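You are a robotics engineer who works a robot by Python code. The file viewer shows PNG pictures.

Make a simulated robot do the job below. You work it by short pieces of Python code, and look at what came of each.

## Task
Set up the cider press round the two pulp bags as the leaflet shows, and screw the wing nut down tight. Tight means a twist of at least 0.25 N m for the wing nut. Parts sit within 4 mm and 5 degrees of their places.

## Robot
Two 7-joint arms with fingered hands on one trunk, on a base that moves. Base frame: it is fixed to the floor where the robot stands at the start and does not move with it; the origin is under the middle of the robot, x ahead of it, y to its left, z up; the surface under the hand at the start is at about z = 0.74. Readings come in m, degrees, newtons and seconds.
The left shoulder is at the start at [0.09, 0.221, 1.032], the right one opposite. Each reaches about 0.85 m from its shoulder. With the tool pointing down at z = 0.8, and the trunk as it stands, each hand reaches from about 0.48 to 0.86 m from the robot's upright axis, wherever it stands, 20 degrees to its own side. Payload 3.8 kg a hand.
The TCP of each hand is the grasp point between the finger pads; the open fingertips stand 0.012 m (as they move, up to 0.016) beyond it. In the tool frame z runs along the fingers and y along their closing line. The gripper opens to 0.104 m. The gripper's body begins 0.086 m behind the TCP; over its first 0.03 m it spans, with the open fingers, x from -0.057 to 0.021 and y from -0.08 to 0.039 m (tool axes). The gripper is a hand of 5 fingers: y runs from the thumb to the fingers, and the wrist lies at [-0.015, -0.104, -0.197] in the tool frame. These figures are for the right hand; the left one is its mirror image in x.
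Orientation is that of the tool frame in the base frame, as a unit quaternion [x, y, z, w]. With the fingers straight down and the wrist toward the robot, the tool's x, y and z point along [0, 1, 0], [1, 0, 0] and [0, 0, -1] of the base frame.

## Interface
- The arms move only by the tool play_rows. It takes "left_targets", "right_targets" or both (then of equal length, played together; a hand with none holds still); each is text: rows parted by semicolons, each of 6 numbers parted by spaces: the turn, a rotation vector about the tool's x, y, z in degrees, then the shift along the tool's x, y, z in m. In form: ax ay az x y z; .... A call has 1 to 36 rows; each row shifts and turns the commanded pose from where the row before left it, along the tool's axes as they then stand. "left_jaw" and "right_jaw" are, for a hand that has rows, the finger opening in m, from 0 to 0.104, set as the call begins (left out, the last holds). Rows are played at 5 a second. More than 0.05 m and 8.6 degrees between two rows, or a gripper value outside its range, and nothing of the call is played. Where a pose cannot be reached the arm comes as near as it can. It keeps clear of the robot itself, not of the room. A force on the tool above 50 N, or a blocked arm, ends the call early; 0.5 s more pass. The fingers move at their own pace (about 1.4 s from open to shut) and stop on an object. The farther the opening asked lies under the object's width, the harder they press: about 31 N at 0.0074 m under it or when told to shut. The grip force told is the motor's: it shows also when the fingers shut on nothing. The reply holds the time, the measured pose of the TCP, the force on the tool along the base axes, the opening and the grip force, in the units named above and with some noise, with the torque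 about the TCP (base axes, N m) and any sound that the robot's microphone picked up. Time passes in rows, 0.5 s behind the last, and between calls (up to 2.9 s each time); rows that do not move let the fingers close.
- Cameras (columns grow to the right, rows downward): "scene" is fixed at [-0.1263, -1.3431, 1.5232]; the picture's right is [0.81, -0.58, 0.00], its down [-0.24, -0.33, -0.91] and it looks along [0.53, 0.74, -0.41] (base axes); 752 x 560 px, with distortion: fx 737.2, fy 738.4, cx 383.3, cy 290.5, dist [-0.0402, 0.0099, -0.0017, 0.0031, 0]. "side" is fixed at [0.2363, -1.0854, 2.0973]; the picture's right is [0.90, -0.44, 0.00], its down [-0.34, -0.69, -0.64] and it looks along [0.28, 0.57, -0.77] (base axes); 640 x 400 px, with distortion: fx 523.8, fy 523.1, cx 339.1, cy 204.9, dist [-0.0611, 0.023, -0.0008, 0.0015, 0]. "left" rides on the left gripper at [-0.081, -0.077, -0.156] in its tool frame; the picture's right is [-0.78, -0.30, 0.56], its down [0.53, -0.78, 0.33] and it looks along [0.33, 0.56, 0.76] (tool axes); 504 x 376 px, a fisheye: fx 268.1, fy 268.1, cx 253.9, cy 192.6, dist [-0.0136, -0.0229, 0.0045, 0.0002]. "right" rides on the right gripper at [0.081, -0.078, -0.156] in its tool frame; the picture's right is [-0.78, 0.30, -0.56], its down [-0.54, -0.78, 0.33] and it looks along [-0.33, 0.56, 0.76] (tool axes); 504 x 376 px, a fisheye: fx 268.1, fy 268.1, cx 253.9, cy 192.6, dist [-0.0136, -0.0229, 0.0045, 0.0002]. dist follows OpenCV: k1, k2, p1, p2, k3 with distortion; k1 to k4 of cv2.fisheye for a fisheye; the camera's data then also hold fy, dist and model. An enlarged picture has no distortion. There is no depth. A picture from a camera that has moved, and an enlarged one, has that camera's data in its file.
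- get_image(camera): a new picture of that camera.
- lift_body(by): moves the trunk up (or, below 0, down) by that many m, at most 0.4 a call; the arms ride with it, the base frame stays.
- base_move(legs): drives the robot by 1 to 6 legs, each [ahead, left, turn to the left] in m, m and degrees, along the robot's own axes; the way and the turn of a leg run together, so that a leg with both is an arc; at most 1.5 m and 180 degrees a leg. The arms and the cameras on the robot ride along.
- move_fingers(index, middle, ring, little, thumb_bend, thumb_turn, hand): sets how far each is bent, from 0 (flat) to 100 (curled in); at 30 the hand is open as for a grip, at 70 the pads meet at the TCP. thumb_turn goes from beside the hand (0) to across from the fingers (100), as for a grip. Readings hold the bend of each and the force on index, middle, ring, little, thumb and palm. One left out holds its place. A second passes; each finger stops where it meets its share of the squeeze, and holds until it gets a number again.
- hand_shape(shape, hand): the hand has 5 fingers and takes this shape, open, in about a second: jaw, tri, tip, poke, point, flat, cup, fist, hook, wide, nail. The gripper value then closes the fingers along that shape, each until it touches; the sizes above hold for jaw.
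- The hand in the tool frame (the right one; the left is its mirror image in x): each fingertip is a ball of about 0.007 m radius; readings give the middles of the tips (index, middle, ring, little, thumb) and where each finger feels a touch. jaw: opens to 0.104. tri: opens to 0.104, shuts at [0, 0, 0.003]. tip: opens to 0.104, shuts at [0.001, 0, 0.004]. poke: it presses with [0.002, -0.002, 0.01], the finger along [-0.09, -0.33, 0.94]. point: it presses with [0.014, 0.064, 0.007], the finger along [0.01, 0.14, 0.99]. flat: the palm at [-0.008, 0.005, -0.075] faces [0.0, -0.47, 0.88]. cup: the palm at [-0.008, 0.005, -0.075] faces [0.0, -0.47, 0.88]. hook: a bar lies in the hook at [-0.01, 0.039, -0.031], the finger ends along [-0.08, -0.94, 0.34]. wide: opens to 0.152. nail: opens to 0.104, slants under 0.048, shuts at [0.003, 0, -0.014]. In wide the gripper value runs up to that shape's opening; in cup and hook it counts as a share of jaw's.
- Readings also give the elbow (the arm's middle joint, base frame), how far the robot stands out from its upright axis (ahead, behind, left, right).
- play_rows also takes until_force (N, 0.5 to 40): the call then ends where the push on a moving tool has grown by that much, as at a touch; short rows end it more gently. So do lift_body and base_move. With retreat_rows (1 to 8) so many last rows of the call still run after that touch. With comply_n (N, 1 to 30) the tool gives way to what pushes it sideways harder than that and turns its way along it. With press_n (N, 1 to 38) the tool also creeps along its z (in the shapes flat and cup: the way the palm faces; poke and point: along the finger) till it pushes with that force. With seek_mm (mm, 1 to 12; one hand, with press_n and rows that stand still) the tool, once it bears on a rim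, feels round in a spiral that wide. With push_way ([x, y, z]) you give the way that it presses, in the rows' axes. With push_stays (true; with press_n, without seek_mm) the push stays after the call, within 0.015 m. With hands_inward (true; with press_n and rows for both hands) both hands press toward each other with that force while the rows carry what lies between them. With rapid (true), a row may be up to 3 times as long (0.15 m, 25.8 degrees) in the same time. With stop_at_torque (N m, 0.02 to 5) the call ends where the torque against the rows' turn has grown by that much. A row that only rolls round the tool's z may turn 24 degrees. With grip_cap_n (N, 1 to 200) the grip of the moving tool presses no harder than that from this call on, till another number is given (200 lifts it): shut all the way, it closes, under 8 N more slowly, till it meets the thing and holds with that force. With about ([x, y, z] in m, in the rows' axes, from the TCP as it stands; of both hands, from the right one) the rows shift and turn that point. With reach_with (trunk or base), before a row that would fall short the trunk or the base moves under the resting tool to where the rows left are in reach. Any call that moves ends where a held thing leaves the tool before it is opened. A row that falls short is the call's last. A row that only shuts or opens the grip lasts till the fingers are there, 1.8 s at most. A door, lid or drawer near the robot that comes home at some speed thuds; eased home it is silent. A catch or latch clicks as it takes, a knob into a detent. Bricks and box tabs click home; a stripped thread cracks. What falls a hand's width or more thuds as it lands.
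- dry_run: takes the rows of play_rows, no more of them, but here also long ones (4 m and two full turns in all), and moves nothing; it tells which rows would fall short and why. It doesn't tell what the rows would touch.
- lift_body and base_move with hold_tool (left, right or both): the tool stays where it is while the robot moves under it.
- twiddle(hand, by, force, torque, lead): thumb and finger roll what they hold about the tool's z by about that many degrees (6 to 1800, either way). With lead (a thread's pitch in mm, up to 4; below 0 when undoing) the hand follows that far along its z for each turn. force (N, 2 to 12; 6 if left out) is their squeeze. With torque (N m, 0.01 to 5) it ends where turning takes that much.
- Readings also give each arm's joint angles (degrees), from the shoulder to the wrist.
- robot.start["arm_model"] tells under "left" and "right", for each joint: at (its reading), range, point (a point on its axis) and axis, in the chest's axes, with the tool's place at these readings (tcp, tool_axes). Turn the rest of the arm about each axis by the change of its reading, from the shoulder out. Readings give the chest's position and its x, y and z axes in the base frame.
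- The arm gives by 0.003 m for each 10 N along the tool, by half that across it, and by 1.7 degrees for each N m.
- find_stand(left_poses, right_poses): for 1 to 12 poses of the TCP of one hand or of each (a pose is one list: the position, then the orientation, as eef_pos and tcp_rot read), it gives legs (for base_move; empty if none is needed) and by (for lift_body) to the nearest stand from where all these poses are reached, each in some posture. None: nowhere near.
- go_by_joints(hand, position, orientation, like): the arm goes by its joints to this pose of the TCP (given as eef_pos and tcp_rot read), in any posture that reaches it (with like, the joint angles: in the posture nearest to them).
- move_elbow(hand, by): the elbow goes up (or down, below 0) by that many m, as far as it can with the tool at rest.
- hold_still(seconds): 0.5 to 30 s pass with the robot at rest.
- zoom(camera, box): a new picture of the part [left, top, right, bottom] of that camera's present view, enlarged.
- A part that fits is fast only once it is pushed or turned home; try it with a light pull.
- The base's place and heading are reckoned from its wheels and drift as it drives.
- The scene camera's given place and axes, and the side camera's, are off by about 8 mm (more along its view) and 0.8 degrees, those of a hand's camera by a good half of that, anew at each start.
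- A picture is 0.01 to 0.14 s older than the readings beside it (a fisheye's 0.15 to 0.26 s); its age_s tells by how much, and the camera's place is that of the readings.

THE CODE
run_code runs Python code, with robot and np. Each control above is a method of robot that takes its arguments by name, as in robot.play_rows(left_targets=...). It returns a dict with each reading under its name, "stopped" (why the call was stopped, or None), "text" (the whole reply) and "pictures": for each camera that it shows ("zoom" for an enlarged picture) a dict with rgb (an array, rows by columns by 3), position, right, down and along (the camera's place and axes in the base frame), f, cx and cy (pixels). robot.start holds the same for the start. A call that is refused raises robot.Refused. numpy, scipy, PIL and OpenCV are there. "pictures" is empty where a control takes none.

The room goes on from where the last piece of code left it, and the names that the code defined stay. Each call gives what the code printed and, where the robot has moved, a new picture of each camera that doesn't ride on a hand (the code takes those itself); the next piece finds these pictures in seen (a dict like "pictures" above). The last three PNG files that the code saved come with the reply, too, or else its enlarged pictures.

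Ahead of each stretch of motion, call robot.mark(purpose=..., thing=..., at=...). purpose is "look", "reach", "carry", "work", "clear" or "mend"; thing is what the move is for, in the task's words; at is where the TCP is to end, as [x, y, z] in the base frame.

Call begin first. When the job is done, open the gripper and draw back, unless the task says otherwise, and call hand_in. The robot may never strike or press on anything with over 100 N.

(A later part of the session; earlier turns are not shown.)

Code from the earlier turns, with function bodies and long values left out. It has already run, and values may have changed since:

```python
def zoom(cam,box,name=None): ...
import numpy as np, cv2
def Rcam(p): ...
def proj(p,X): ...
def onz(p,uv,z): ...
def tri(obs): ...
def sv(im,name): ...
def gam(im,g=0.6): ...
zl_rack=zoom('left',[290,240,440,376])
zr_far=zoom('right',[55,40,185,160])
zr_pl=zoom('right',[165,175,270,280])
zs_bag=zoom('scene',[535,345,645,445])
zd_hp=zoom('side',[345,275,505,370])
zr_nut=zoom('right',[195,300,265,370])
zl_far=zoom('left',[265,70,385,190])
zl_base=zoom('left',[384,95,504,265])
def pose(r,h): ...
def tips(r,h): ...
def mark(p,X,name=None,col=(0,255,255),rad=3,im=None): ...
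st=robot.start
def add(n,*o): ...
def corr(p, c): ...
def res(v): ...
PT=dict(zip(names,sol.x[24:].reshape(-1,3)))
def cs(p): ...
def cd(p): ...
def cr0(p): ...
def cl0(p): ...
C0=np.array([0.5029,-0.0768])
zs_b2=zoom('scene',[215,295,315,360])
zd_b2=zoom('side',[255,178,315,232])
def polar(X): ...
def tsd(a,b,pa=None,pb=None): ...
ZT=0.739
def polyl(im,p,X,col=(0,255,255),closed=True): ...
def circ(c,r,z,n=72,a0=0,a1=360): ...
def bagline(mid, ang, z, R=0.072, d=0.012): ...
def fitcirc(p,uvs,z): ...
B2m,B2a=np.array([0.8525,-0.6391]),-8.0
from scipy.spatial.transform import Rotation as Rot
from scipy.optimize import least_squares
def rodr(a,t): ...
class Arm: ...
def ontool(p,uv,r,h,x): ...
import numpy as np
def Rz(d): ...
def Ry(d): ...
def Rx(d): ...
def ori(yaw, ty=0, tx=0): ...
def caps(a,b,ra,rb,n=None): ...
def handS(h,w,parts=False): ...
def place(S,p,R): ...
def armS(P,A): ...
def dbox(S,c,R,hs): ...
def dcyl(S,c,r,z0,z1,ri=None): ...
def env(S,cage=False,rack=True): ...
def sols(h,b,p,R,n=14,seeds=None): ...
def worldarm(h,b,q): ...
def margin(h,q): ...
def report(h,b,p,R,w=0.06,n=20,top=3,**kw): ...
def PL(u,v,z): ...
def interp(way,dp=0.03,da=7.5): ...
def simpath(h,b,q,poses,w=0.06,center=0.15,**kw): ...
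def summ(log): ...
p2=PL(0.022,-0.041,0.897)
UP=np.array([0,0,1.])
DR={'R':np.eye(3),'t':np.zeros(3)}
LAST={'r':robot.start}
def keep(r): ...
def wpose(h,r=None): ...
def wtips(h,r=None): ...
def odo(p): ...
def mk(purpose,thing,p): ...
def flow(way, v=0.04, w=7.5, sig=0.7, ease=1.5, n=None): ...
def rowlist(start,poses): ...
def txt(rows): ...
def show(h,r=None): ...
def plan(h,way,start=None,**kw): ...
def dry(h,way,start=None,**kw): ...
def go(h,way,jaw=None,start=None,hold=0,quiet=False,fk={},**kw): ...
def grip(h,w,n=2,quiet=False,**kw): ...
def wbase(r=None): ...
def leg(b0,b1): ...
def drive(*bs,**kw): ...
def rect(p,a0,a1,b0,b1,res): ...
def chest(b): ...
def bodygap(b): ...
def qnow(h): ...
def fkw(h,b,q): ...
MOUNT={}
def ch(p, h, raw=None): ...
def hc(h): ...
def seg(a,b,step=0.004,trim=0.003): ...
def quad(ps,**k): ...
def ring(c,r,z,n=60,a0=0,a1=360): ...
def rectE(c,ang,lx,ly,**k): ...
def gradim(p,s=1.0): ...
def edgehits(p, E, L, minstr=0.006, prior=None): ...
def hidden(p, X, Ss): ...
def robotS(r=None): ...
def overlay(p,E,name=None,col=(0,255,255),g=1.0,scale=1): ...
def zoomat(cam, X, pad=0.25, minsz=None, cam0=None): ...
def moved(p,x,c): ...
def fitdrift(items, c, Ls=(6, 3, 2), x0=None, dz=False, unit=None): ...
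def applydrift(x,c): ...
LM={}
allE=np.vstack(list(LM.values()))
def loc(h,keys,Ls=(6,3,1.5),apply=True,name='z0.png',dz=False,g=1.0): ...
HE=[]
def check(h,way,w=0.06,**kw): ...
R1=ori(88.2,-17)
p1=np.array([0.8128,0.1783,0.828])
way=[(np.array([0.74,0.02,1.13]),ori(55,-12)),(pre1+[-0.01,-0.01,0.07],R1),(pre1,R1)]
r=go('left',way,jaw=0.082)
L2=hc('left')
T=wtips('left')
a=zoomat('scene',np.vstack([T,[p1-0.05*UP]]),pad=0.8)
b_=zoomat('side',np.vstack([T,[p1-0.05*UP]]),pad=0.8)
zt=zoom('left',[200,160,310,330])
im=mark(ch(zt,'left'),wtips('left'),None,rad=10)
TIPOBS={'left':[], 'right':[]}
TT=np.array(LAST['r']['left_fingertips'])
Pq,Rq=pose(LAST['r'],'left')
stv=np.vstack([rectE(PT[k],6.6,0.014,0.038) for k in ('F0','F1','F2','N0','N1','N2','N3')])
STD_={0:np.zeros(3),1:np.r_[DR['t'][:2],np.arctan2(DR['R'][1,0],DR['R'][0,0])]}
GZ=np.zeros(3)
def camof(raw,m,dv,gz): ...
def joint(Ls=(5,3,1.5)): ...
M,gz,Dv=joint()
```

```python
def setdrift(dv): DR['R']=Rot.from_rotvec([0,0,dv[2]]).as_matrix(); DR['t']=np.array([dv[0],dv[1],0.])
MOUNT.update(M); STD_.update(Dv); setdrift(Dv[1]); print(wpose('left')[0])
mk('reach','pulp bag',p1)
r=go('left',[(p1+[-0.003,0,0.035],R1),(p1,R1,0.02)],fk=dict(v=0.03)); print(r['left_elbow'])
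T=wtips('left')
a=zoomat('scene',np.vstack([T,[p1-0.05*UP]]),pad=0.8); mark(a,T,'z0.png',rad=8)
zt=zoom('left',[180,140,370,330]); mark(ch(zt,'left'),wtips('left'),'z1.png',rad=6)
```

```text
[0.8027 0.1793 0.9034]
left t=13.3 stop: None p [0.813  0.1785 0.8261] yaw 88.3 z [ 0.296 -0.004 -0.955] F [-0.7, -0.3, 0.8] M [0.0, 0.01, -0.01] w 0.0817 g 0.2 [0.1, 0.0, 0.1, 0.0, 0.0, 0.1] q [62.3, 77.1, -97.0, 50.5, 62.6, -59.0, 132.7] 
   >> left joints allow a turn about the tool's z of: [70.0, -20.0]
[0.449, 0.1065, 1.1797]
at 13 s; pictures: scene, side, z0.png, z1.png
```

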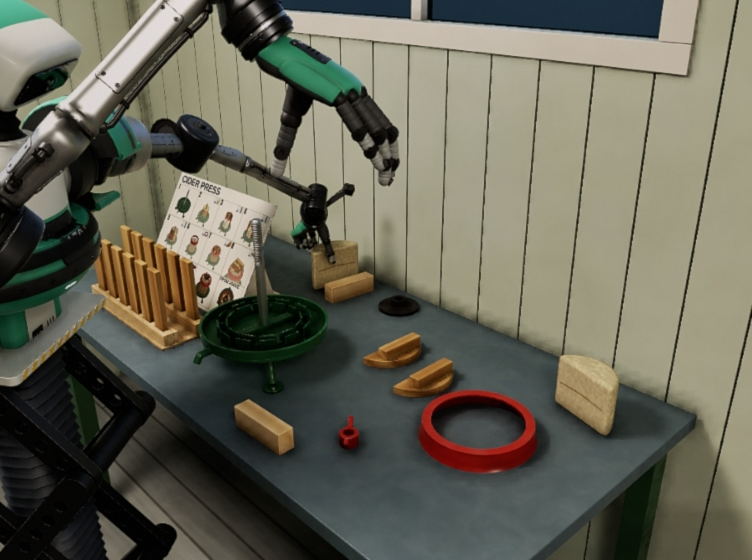

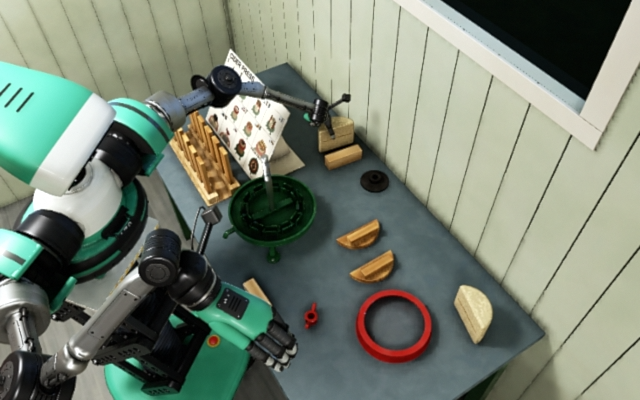

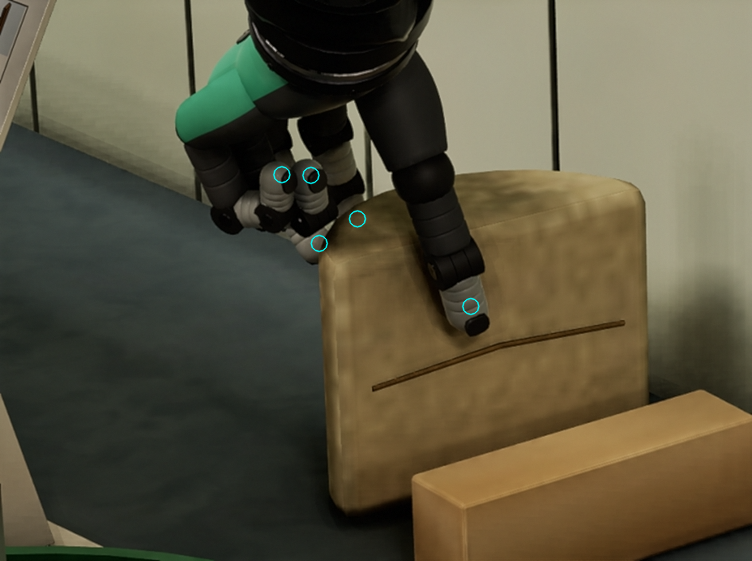

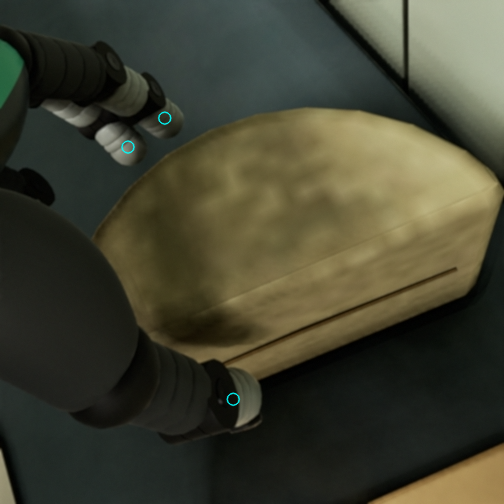

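```python
r=grip('left',0.035,n=3); print(r['left_fingertips']); print([ln for ln in r['text'].split('\n') if 'touch' in ln])
T=wtips('left')
a=zoomat('scene',np.vstack([T,[p1-0.09*UP],[p1+[0.1,0,0]]]),pad=0.4); im=mark(a,T,None,rad=8)
for z in (0.739,0.845): polyl(im,a,bagline([0.8368,0.1495],88.2,z))
sv(im,'z0.png')
zt=zoom('left',[180,140,370,330]); mark(ch(zt,'left'),wtips('left'),'z1.png',rad=6)
```

```text
left t=15.2 stop: None p [0.8136 0.1785 0.8269] yaw 88.3 z [ 0.296 -0.004 -0.955] F [0.1, -1.2, -0.2] M [-0.05, -0.02, -0.02] w 0.041 g 27.1 [14.9, 11.6, 0.0, 0.0, 28.7, 0.1] q [62.3, 77.1, -97.0, 50.5, 62.6, -59.0, 132.7] 
   >> left_mean force: [-0.1, -0.8, -0.03]
   >> left_touch: [[-0.0083, 0.0275, 0.0039], [0.0083, 0.0229, 0.0041], -, -, [0.0, -0.0286, 0.0028]]
   >> right_mean force: [0.04, -0.05, 0.07]
   >> left joints allow a turn about the tool's z of: [70.0, -20.0]
[[-0.0074, 0.0328, 0.0038], [0.0097, 0.0267, 0.003], [0.0254, -0.0068, -0.0641], [0.0368, -0.0056, -0.0686], [-0.0003, -0.0342, 0.0031]]
['left_touch: [[-0.0083, 0.0275, 0.0039], [0.0083, 0.0229, 0.0041], -, -, [0.0, -0.0286, 0.0028]]']
at 15 s; pictures: scene, side, z0.png, z1.png
```

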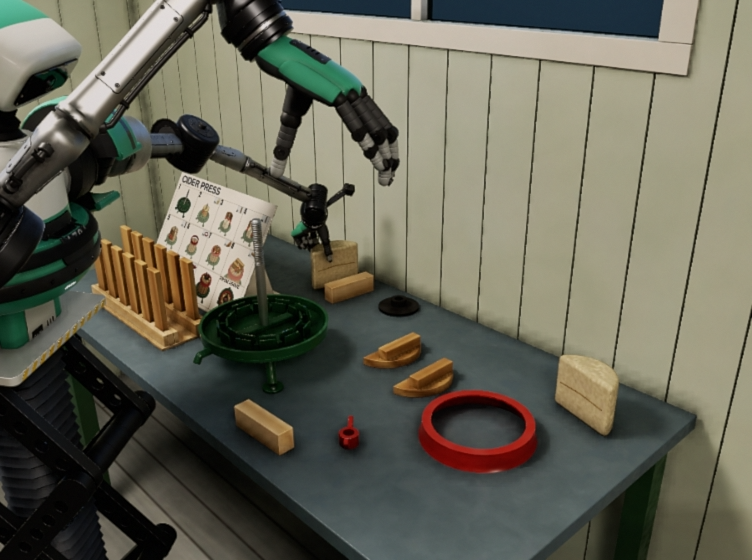

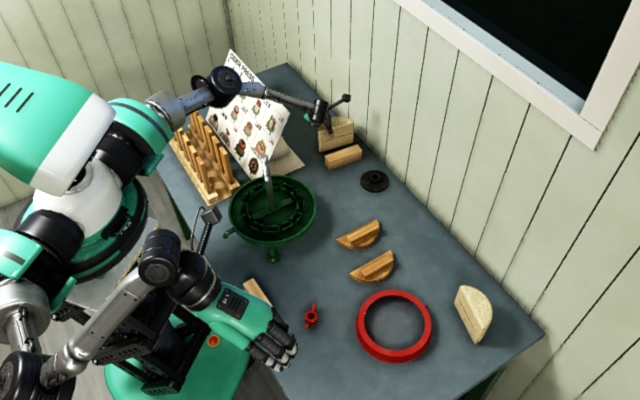

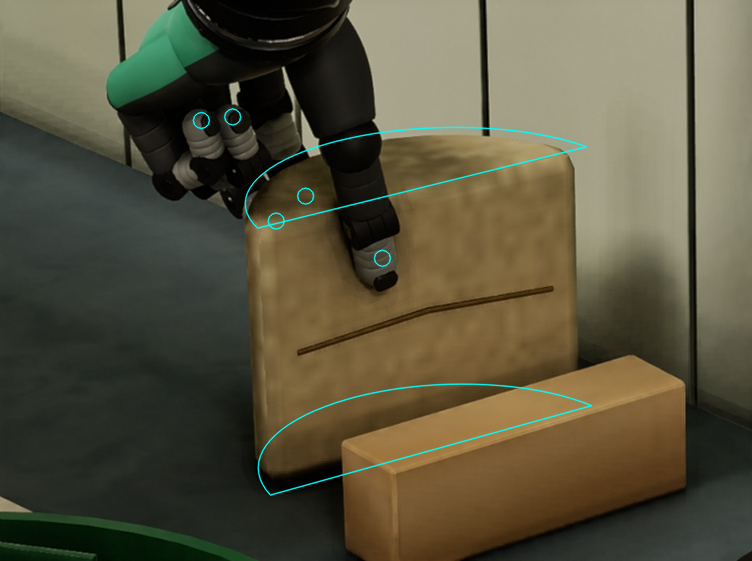

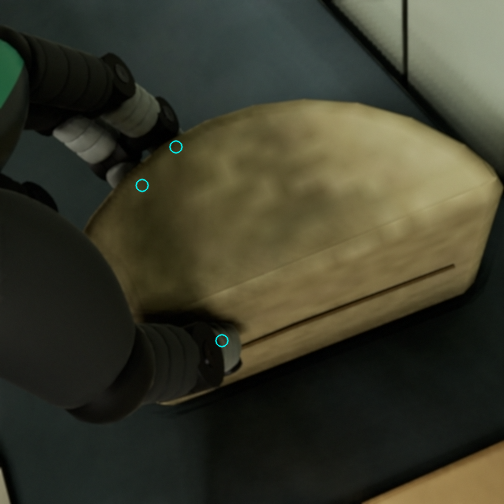

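```python
mk('carry','pulp bag',p2)
pa,Ra=wpose('left')
r=go('left',[(pa+[0,0,0.03],Ra,0.015),(pa+[-0.012,0,0.085],Ra,0.025)],hold=2); print(r['left_fingertips'])
pc,Rc_=wpose('left'); X=np.array([pc+[0.1,0,0],pc+[-0.06,0,0.04],pc+[-0.05,-0.03,-0.1],pc+[0.1,-0.03,-0.1]])
a=zoomat('scene',X,pad=0.2); sv(a,'z0.png'); b_=zoomat('side',X,pad=0.2); sv(b_,'z1.png')
zt=zoom('left',[180,140,370,330]); sv(zt,'z2.png')
```

```text
left t=17.7 stop: None p [0.8018 0.1791 0.9111] yaw 88.3 z [ 0.291 -0.004 -0.957] F [-0.6, 0.7, -5.8] M [0.02, 0.17, 0.03] w 0.0412 g 26.3 [13.6, 12.1, 0.0, 0.1, 25.9, 0.0] q [69.2, 89.9, -90.2, 67.7, 56.6, -71.4, 130.1] 
   >> left_mean force: [-0.29, -0.14, -6.59]
   >> left_touch: [[-0.0089, 0.0273, 0.0031], [0.0077, 0.0226, 0.0036], -, -, [0.0, -0.0291, 0.0029]]
   >> right_mean force: [0.0, -0.1, 0.02]
   >> left joints allow a turn about the tool's z of: [150.0, -40.0]
[[-0.0092, 0.0326, 0.0034], [0.0097, 0.0267, 0.003], [0.0251, -0.004, -0.0666], [0.0366, -0.0051, -0.0697], [0.0008, -0.0344, 0.0024]]
at 18 s; pictures: scene, side, z0.png, z1.png, z2.png
```

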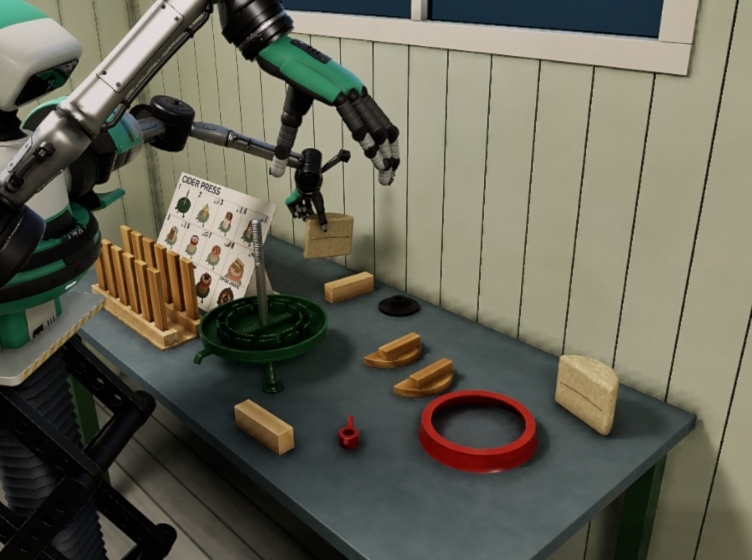

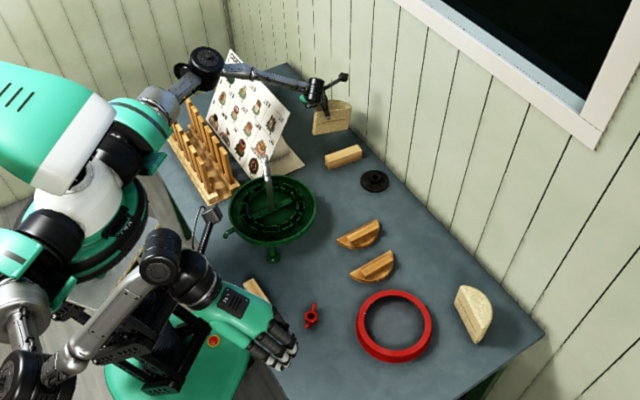

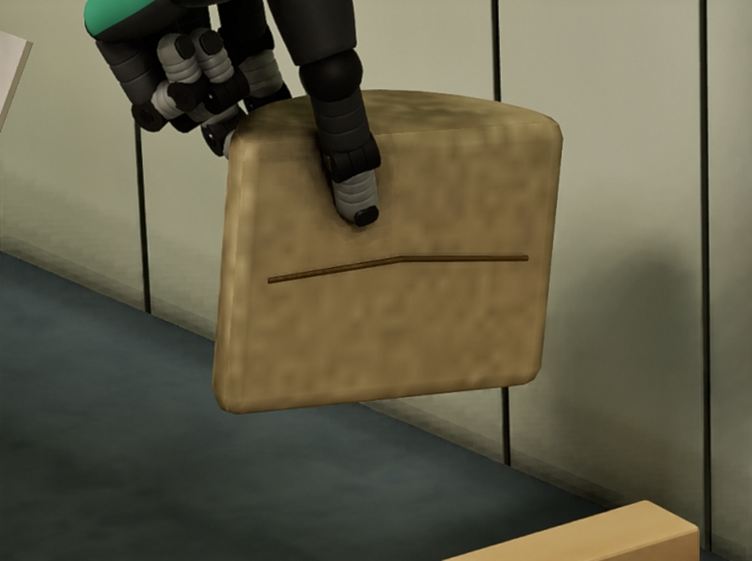

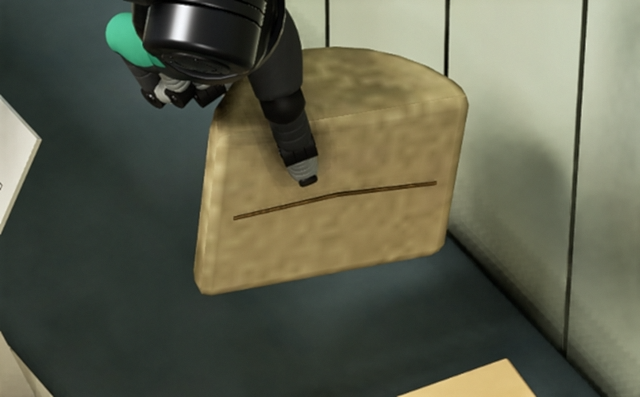

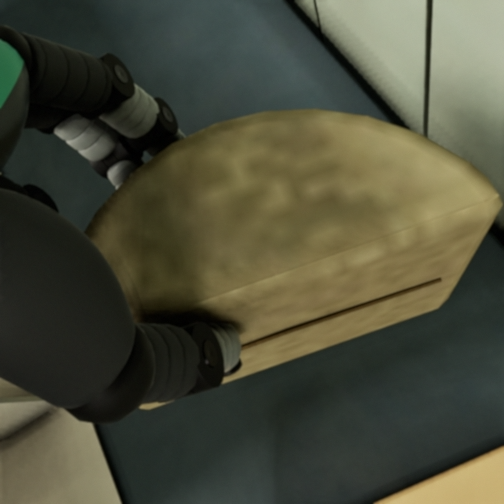

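```python
open('fit.py','w').write('''
def sphere_pts(n=60):
    i=np.arange(n)+0.5; ph=np.arccos(1-2*i/n); th=np.pi*(1+5**0.5)*i; return np.c_[np.cos(th)*np.sin(ph),np.sin(th)*np.sin(ph),np.cos(ph)]
SP=np.vstack([sphere_pts(80),np.eye(3),-np.eye(3)])
def bagV(R=0.072,d=0.012,H=0.106,rb=0.006):
    # body: origin on the circle's centre at the foot, x toward the round side, z up
    h=np.arccos((d+rb)/(R-rb)); a=np.linspace(-h,h,17); core=np.vstack([np.c_[(R-rb)*np.cos(a),(R-rb)*np.sin(a),np.full(17,z)] for z in (rb,H-rb)])
    return (core[:,None,:]+rb*SP[None]).reshape(-1,3)
def boxV(lx,ly,lz,rb=0.001):
    core=np.array([[sx*(lx/2-rb),sy*(ly/2-rb),z] for sx in (-1,1) for sy in (-1,1) for z in (rb,lz-rb)])
    return (core[:,None,:]+rb*SP[None]).reshape(-1,3)
def silh(p,X,step=7):
    u=proj(p,X); hi=cv2.convexHull(u.astype(np.float32),returnPoints=False).ravel(); h=np.r_[hi,hi[0]]
    L=np.r_[0,np.cumsum(np.linalg.norm(np.diff(u[h],axis=0),axis=1))]; s=np.arange(0,L[-1],max(step,L[-1]/500)); k=np.clip(np.searchsorted(L,s,side='right')-1,0,len(h)-2); t=(s-L[k])/np.maximum(L[k+1]-L[k],1e-9)
    return h[k],h[k+1],t
def silE(p,X,step=7):
    a,b,t=silh(p,X,step); d=X[b]-X[a]; return np.c_[X[a]+t[:,None]*d,d/np.maximum(np.linalg.norm(d,axis=1),1e-9)[:,None]],(a,b,t)
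def pxmm(p,m):
    e=np.cross(m-p['position'],[0.3,0.5,0.1]); e/=np.linalg.norm(e); return float(np.linalg.norm(proj(p,m+0.001*e)-proj(p,m)))
def fitsil(pics,model,x0,Ls=(6,4,2,1.2),occ=None,pts=None,prior=None,sel=None,name=None,g=1.0):
    # model(x)->world vertices; pts: list of (pic,uv,fn(x)->world point)
    x=np.array(x0,float)
    for Lmm in Ls:
        X=model(x); data=[]
        for p in pics:
            E,(a,b,t)=silE(p,X); k=pxmm(p,X.mean(0)); m=np.ones(len(E),bool)
            if occ is not None: m&=~hidden(p,E[:,:3],occ)
            if sel is not None: m&=sel(p,E[:,:3])
            E,a,b,t=E[m],a[m],b[m],t[m]
            if not len(E): continue
            i,hit,n=edgehits(p,E,max(2,Lmm*k))
            if len(i): data.append((p,a[i],b[i],t[i],hit,n,k))
        def f(x,split=False):
            X=model(x); o=[((proj(p,X[a]+t[:,None]*(X[b]-X[a]))-hit)*n).sum(1)/k for p,a,b,t,hit,n,k in data]
            if split: return o
            c=0.25*Lmm; o=[np.sign(e)*np.sqrt(np.log1p((e/c)**2))*c*p.get('wt',1) for e,(p,*_) in zip(o,data)]
            for p,uv,fn in pts or []: P=fn(x); o.append(3*(proj(p,P)[0]-uv)/pxmm(p,P))
            if prior is not None: o.append(prior(x))
            return np.concatenate(o)
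        x=least_squares(f,x,x_scale=0.001).x
    stat=[(len(e),round(float(np.median(np.abs(e))),2)) for e in f(x,True)]
    if name:
        ims=[overlay(p,silE(p,model(x))[0],g=g) for p in pics]; Hh=max(i.shape[0] for i in ims); sv(np.hstack([cv2.copyMakeBorder(i,0,Hh-i.shape[0],0,0,0) for i in ims]),name)
    return x,stat
def body(V,p0,R0): return lambda x: V@(Rot.from_rotvec(x[3:6]).as_matrix()@R0).T+p0+x[:3]
def bpose(x,p0,R0): return p0+x[:3],Rot.from_rotvec(x[3:6]).as_matrix()@R0
def inhand(h,pb,Rb): p,R=wpose(h); return R.T@(pb-p),R.T@Rb
def toolfor(g,pb,Rb): R=Rb@g[1].T; return pb-R@g[0],R
def desc(pb,Rb): return 'p %s yaw %.2f tilt %s'%(np.round(pb,4),np.degrees(np.arctan2(Rb[1,0],Rb[0,0])),np.round(np.degrees(Rb[:2,2]),2))
''')
exec(open('fit.py').read())
pics2=[cs(zs_bag),cd(zd_hp)]
mdl=lambda x: bagV(x[3],x[4],x[5],x[6])@Rot.from_rotvec([0,0,x[2]]).as_matrix().T+np.array([x[0],x[1],ZT])
c2=B2m-0.011*np.array([np.cos(np.radians(-8)),np.sin(np.radians(-8))])
xb2,stat=fitsil(pics2,mdl,[c2[0],c2[1],np.radians(-8),0.072,0.012,0.106,0.006],Ls=(4,2,1.2,1.2),name='z0.png'); print(xb2,np.degrees(xb2[2]),stat)
Rb=Rot.from_rotvec([0,0,xb2[2]]).as_matrix()
for P in ([0.8599,-0.5846,0.7913],[0.8445,-0.6936,0.7911]): print(Rb.T@(np.array(P)-[xb2[0],xb2[1],ZT]))
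```

```text
[ 0.8379 -0.636  -0.1421  0.074   0.0145  0.1049  0.0093] -8.144054861249401 [(186, 0.07), (86, 0.11)]
[0.0145 0.054  0.0523]
[ 0.0147 -0.0561  0.0521]
at 18 s; pictures: z0.png
```

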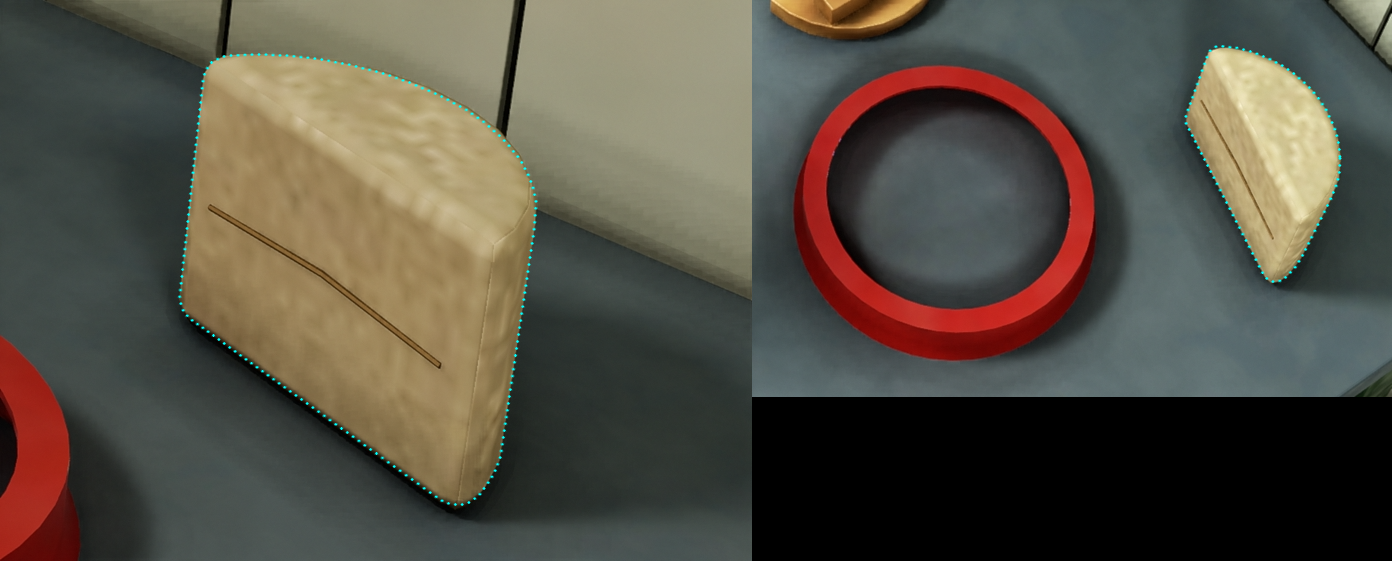

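```python
BD=0.0135; BV=bagV(0.0732,BD,0.1052,0.008)
ztc=ch(zt,'left'); ztc['wt']=0.3
Rb0=Ry(8)@Rz(88.2); pb0=np.array([0.815,0.136,0.818])
def bp(q): return lambda x: bpose(x,pb0,Rb0)[0]+bpose(x,pb0,Rb0)[1]@np.array(q)
sn,sf=(BD,0.055,0.0524),(BD,-0.055,0.0524)
pts=[(a,(268,281),bp(sn)),(a,(527,258),bp(sf)),(b_,(233,218),bp(sn)),(b_,(436,183),bp(sf))]
x0=least_squares(lambda x: np.r_[np.concatenate([proj(p,fn(x))[0]-uv for p,uv,fn in pts]),x[3:]*20],np.zeros(6)).x
x,stat=fitsil([a,b_,ztc],body(BV,pb0,Rb0),x0,occ=robotS(),pts=pts,name='z0.png'); pb,Rb=bpose(x,pb0,Rb0); print(stat,desc(pb,Rb))
G1=inhand('left',pb,Rb); print(G1)
print('thumb in bag',Rb.T@(wtips('left')[4]-pb),'index',Rb.T@(wtips('left')[0]-pb),'middle',Rb.T@(wtips('left')[1]-pb))
```

```text
[(159, 0.52), (105, 0.27), (58, 1.13)] p [0.8125 0.1373 0.8219] yaw 87.01 tilt [ 7.26 -0.68]
(array([ 0.0145, -0.0419,  0.0887]), array([[-0.0225,  0.9118, -0.41  ],
       [ 0.9997,  0.0229, -0.0039],
       [ 0.0058, -0.41  , -0.9121]]))
thumb in bag [0.0073 0.023  0.0843] index [0.0745 0.015  0.0872] middle [0.0682 0.0323 0.0798]
at 18 s; pictures: z0.png
```

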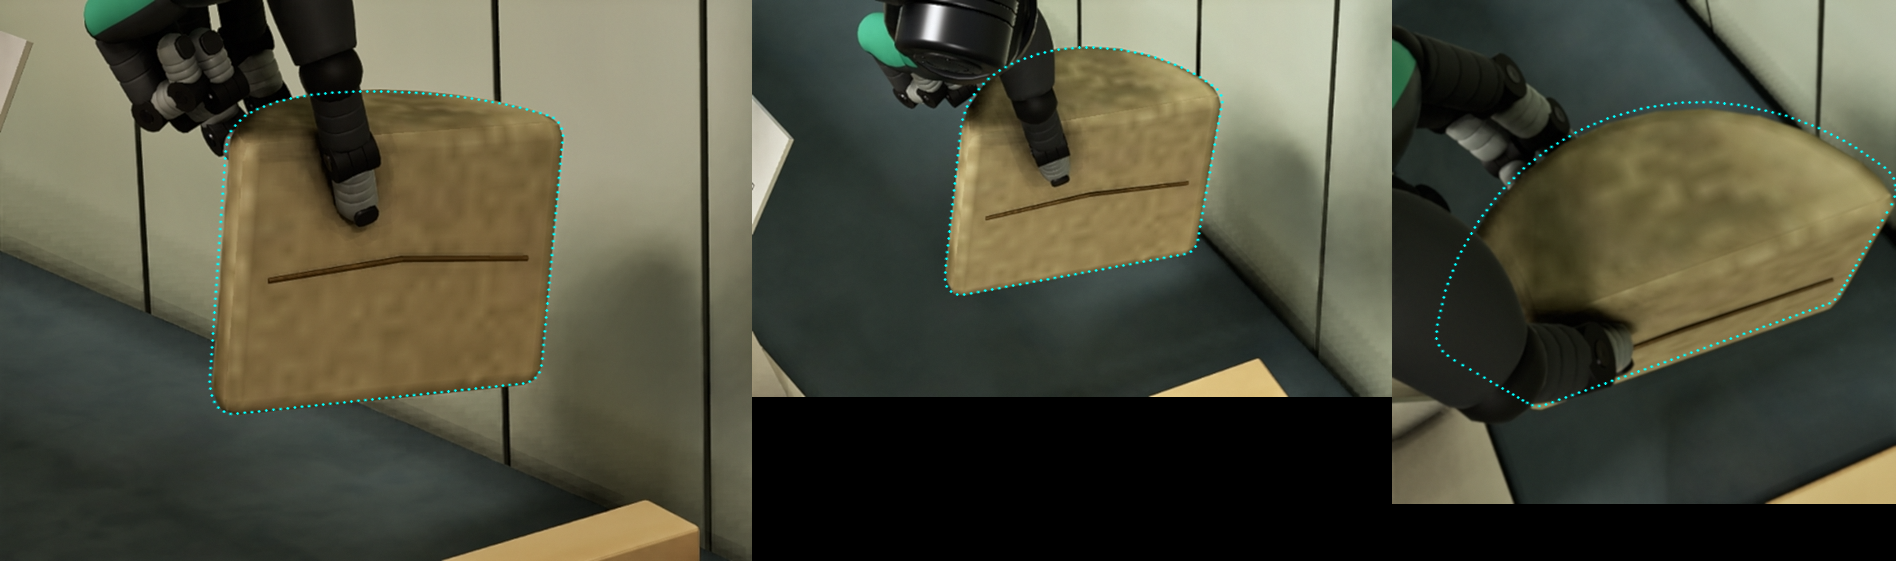

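```python
ZF=0.809
def bagat(u,v,z,yaw,G): return toolfor(G,PL(u,v,z),Rz(yaw))
def objcheck(h,way,G,V,cage=False):
    ps=plan(h,way)[1]; S=np.c_[V[::7],np.zeros(len(V[::7]))]; D=[]
    for p,R in ps:
        D.append(env(place(S,p+R@G[0],R@G[1]),cage=cage))
    print('obj',{k:round(float(min(d_[k] for d_ in D)),3) for k in D[0]})
w1=toolfor(G1,np.array([0.77,0.04,0.875]),Rz(62)); w2=toolfor(G1,np.array([0.67,-0.10,0.88]),Rz(-10)); w3=bagat(0.05,-0.055,0.87,-72,G1); w4=bagat(0,-0.008,0.848,-83.3,G1)
way=[w1,w2,w3,w4]
check('left',way+[bagat(0,0.001,ZF,-83.3,G1)],0.06); objcheck('left',way,G1,BV); dry('left',way+[bagat(0,0.001,ZF,-83.3,G1)])
```

```text
arm err 0.000 marg 23 clear leaflet 0.075 @0/26 end [ 63.  99. -90. 101. 141. -51. -59.] [0.4  0.19 1.24]
hand {'spindle': 0.004, 'base': 0.045, 'leaflet': 0.031, 'rack': 0.205, 'wall': 0.092, 'table': 0.138} 26 rows
obj {'spindle': 0.048, 'base': 0.016, 'leaflet': 0.069, 'rack': 0.221, 'wall': 0.045, 'table': 0.082}
14 every row is in reach
left fingertips at the last pose, as now bent (base frame): [[0.525, -0.151, 0.896], [0.541, -0.143, 0.89], [0.578, -0.106, 0.946], [0.591, -0.103, 0.945], [0.524, -0.084, 0.893]]
at 18 s; pictures: scene, side
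```

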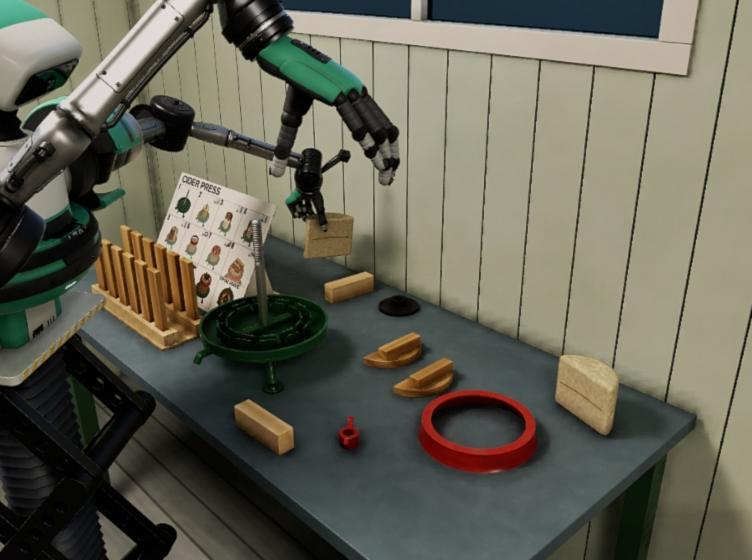

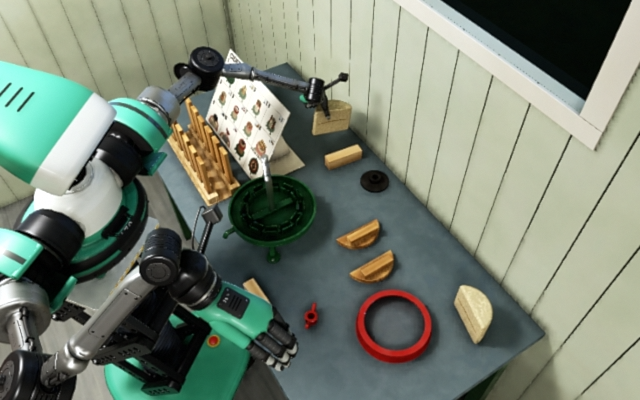

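```python
w3=bagat(0.05,-0.055,0.875,-72,G1); w4=bagat(0,-0.009,0.855,-83.3,G1)
mk('carry','pulp bag',bagat(0,0.001,ZF,-83.3,G1)[0])
r=go('left',[w1,w2,w3,w4],fk=dict(v=0.03,w=7,ease=2.5)); print(r['left_fingertips'])
def heldfit(h,G,V,cams=('scene','side'),Ls=(6,4,2,1.2),pad=0.3,name='z0.png',g=1.0,**kw):
    p,R=wpose(h); pb0,Rb0=p+R@G[0],R@G[1]; X=V@Rb0.T+pb0; pics=[zoomat(c,X[::11],pad=pad) for c in cams]
    x,stat=fitsil(pics,body(V,pb0,Rb0),np.zeros(6),Ls=Ls,occ=robotS(),name=name,g=g,**kw); pb,Rb=bpose(x,pb0,Rb0)
    print(stat,desc(pb,Rb),'shift',np.round(x[:3]*1e3,1),'turn',np.round(np.degrees(x[3:]),2)); return pb,Rb,pics
pb,Rb,pics=heldfit('left',G1,BV,Ls=(8,5,3,1.5))
```

```text
left t=23.7 stop: None p [ 0.533  -0.1268  0.9421] yaw -81.8 z [-0.397 -0.055 -0.916] F [-0.2, -0.3, -6.3] M [-0.02, -0.11, 0.01] w 0.041 g 25.4 [11.5, 10.9, 0.0, 0.0, 23.9, 0.1] q [75.4, 103.2, -93.6, 106.4, 134.8, -55.4, -49.1] 
   >> left_touch: [[-0.0088, 0.0268, 0.0052], [0.0081, 0.0238, 0.0043], -, -, [0.0001, -0.0296, 0.0028]]
   >> left joints allow a turn about the tool's z of: [140.0, -190.0]
[[-0.0094, 0.031, 0.0046], [0.0097, 0.0267, 0.003], [0.0251, -0.004, -0.0666], [0.0366, -0.0051, -0.0697], [0.0007, -0.0338, 0.003]]
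[(162, 0.23), (104, 0.22)] p [ 0.5274 -0.0803  0.8509] yaw -84.89 tilt [-14.52  -2.19] shift [22.4  8.1 -4.2] turn [  2.49 -14.03  -1.89]
at 24 s; pictures: scene, side, z0.png
```

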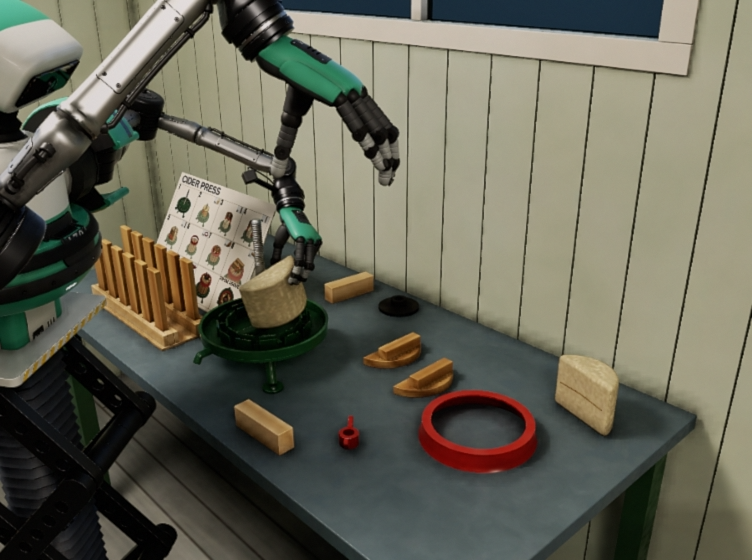

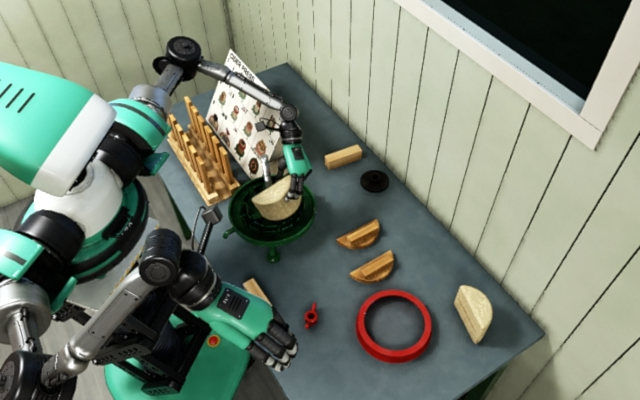

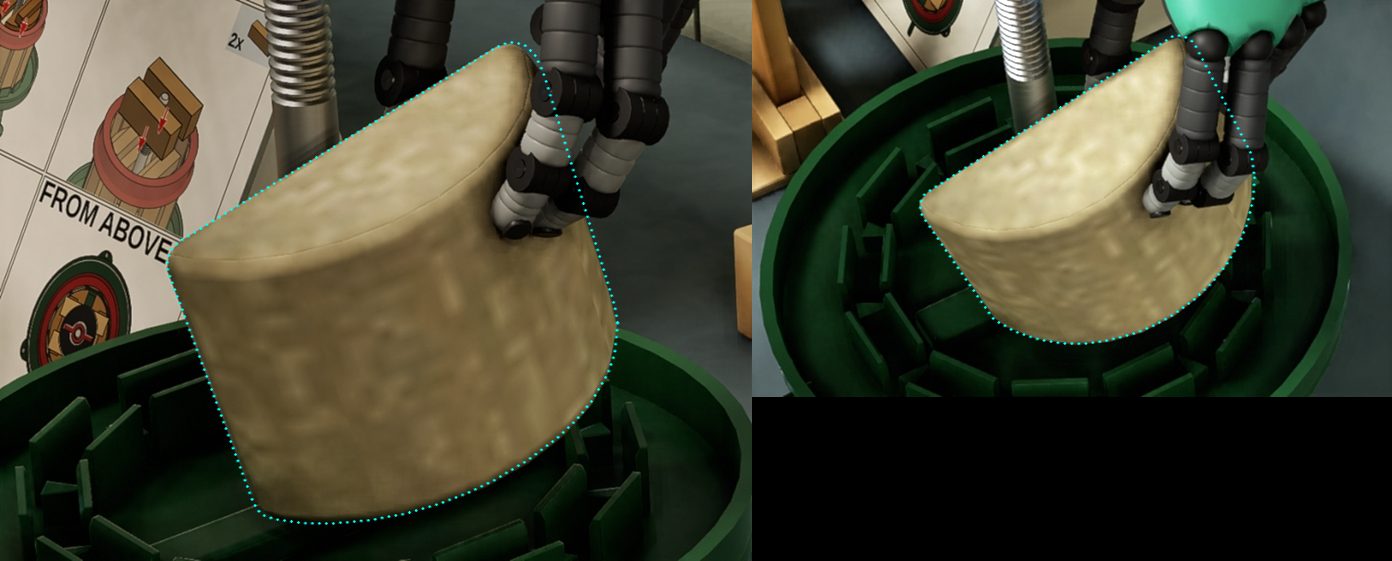

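```python
G1=inhand('left',pb,Rb)
pb,Rb,pics=heldfit('left',G1,BV,Ls=(5,3,1.5))
G1=inhand('left',pb,Rb); print(G1)
print('thumb in bag',Rb.T@(wtips('left')[4]-pb),'index',Rb.T@(wtips('left')[0]-pb),'middle',Rb.T@(wtips('left')[1]-pb),'tcp',Rb.T@(wpose('left')[0]-pb))
# floor height from the wall feet
print([loc_ for loc_ in [tri([(cs(zs_b2),(535,176)),(cd(zd_b2),(355,130))]),tri([(cs(zs_b2),(430,164)),(cd(zd_b2),(288,100))]),tri([(cs(zs_b2),(426,95)),(cd(zd_b2),(286,71))]),tri([(cs(zs_b2),(533,107)),(cd(zd_b2),(353,99))])]])
```

```text
[(149, 0.26), (102, 0.25)] p [ 0.527  -0.0804  0.8508] yaw -84.68 tilt [-14.4   -2.15] shift [-0.4 -0.  -0.1] turn [-0.09  0.12  0.21]
(array([ 0.0373, -0.0467,  0.0834]), array([[-0.0415,  0.7835, -0.6201],
       [ 0.9986,  0.0523, -0.0008],
       [ 0.0318, -0.6193, -0.7846]]))
thumb in bag [0.0118 0.0218 0.0858] index [0.077  0.0163 0.0907] middle [0.0718 0.0321 0.0801] tcp [0.0455 0.0249 0.0885]
[(array([ 0.5744, -0.0436,  0.8093]), [0.0, 0.0]), (array([ 0.5552, -0.0134,  0.8073]), [0.0004, 0.0004]), (array([ 0.5542, -0.0176,  0.8319]), [0.0002, 0.0002]), (array([ 0.5741, -0.0461,  0.833 ]), [0.0001, 0.0001])]
at 24 s; pictures: z0.png
```

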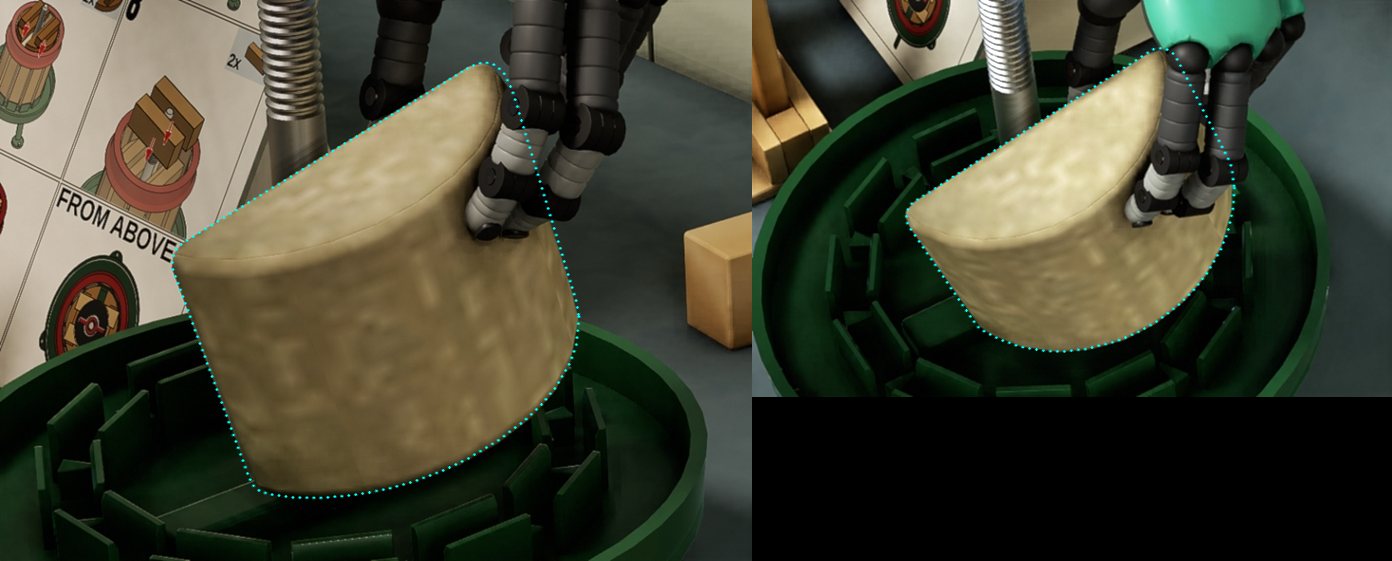

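```python
def sock(k,ri=0.0765,ro=0.0988,z=0.8323,hw=0.0169):
    R=Rz(6.7+30*k); c=np.r_[C0,0]
    return np.vstack([seg(c+R@[r_,-hw,z],c+R@[r_,hw,z]) for r_ in (ri,ro)])
LM['sock']=np.vstack([sock(k) for k in range(12)])
LM['rib']=quad([PT['rib0a'],PT['rib0b'],PT['rib1b'],PT['rib1a']])
LM['spin']=np.vstack([ring(C0,0.0073,1.0522,16)])
Lh=hc('left'); zt=ch(zoom('left',[170,120,400,350]),'left')
im=overlay(zt,np.vstack([LM['sock'],LM['rib'],silE(zt,BV@Rb.T+pb)[0],seg(np.r_[C0,0.82],np.r_[C0,1.05])]),g=0.6,scale=2); sv(im,'z0.png')
T=wtips('left'); sv(np.hstack([mark(pics[0],T,rad=6)[:397,250:],mark(pics[1],T,rad=6)]),'z1.png')
sv(overlay(ch(Lh,'left'),np.vstack([allE,LM['sock']]),scale=2,g=0.7),'l0.png')
```

```text
at 24 s; pictures: z0.png, z1.png, l0.png
```

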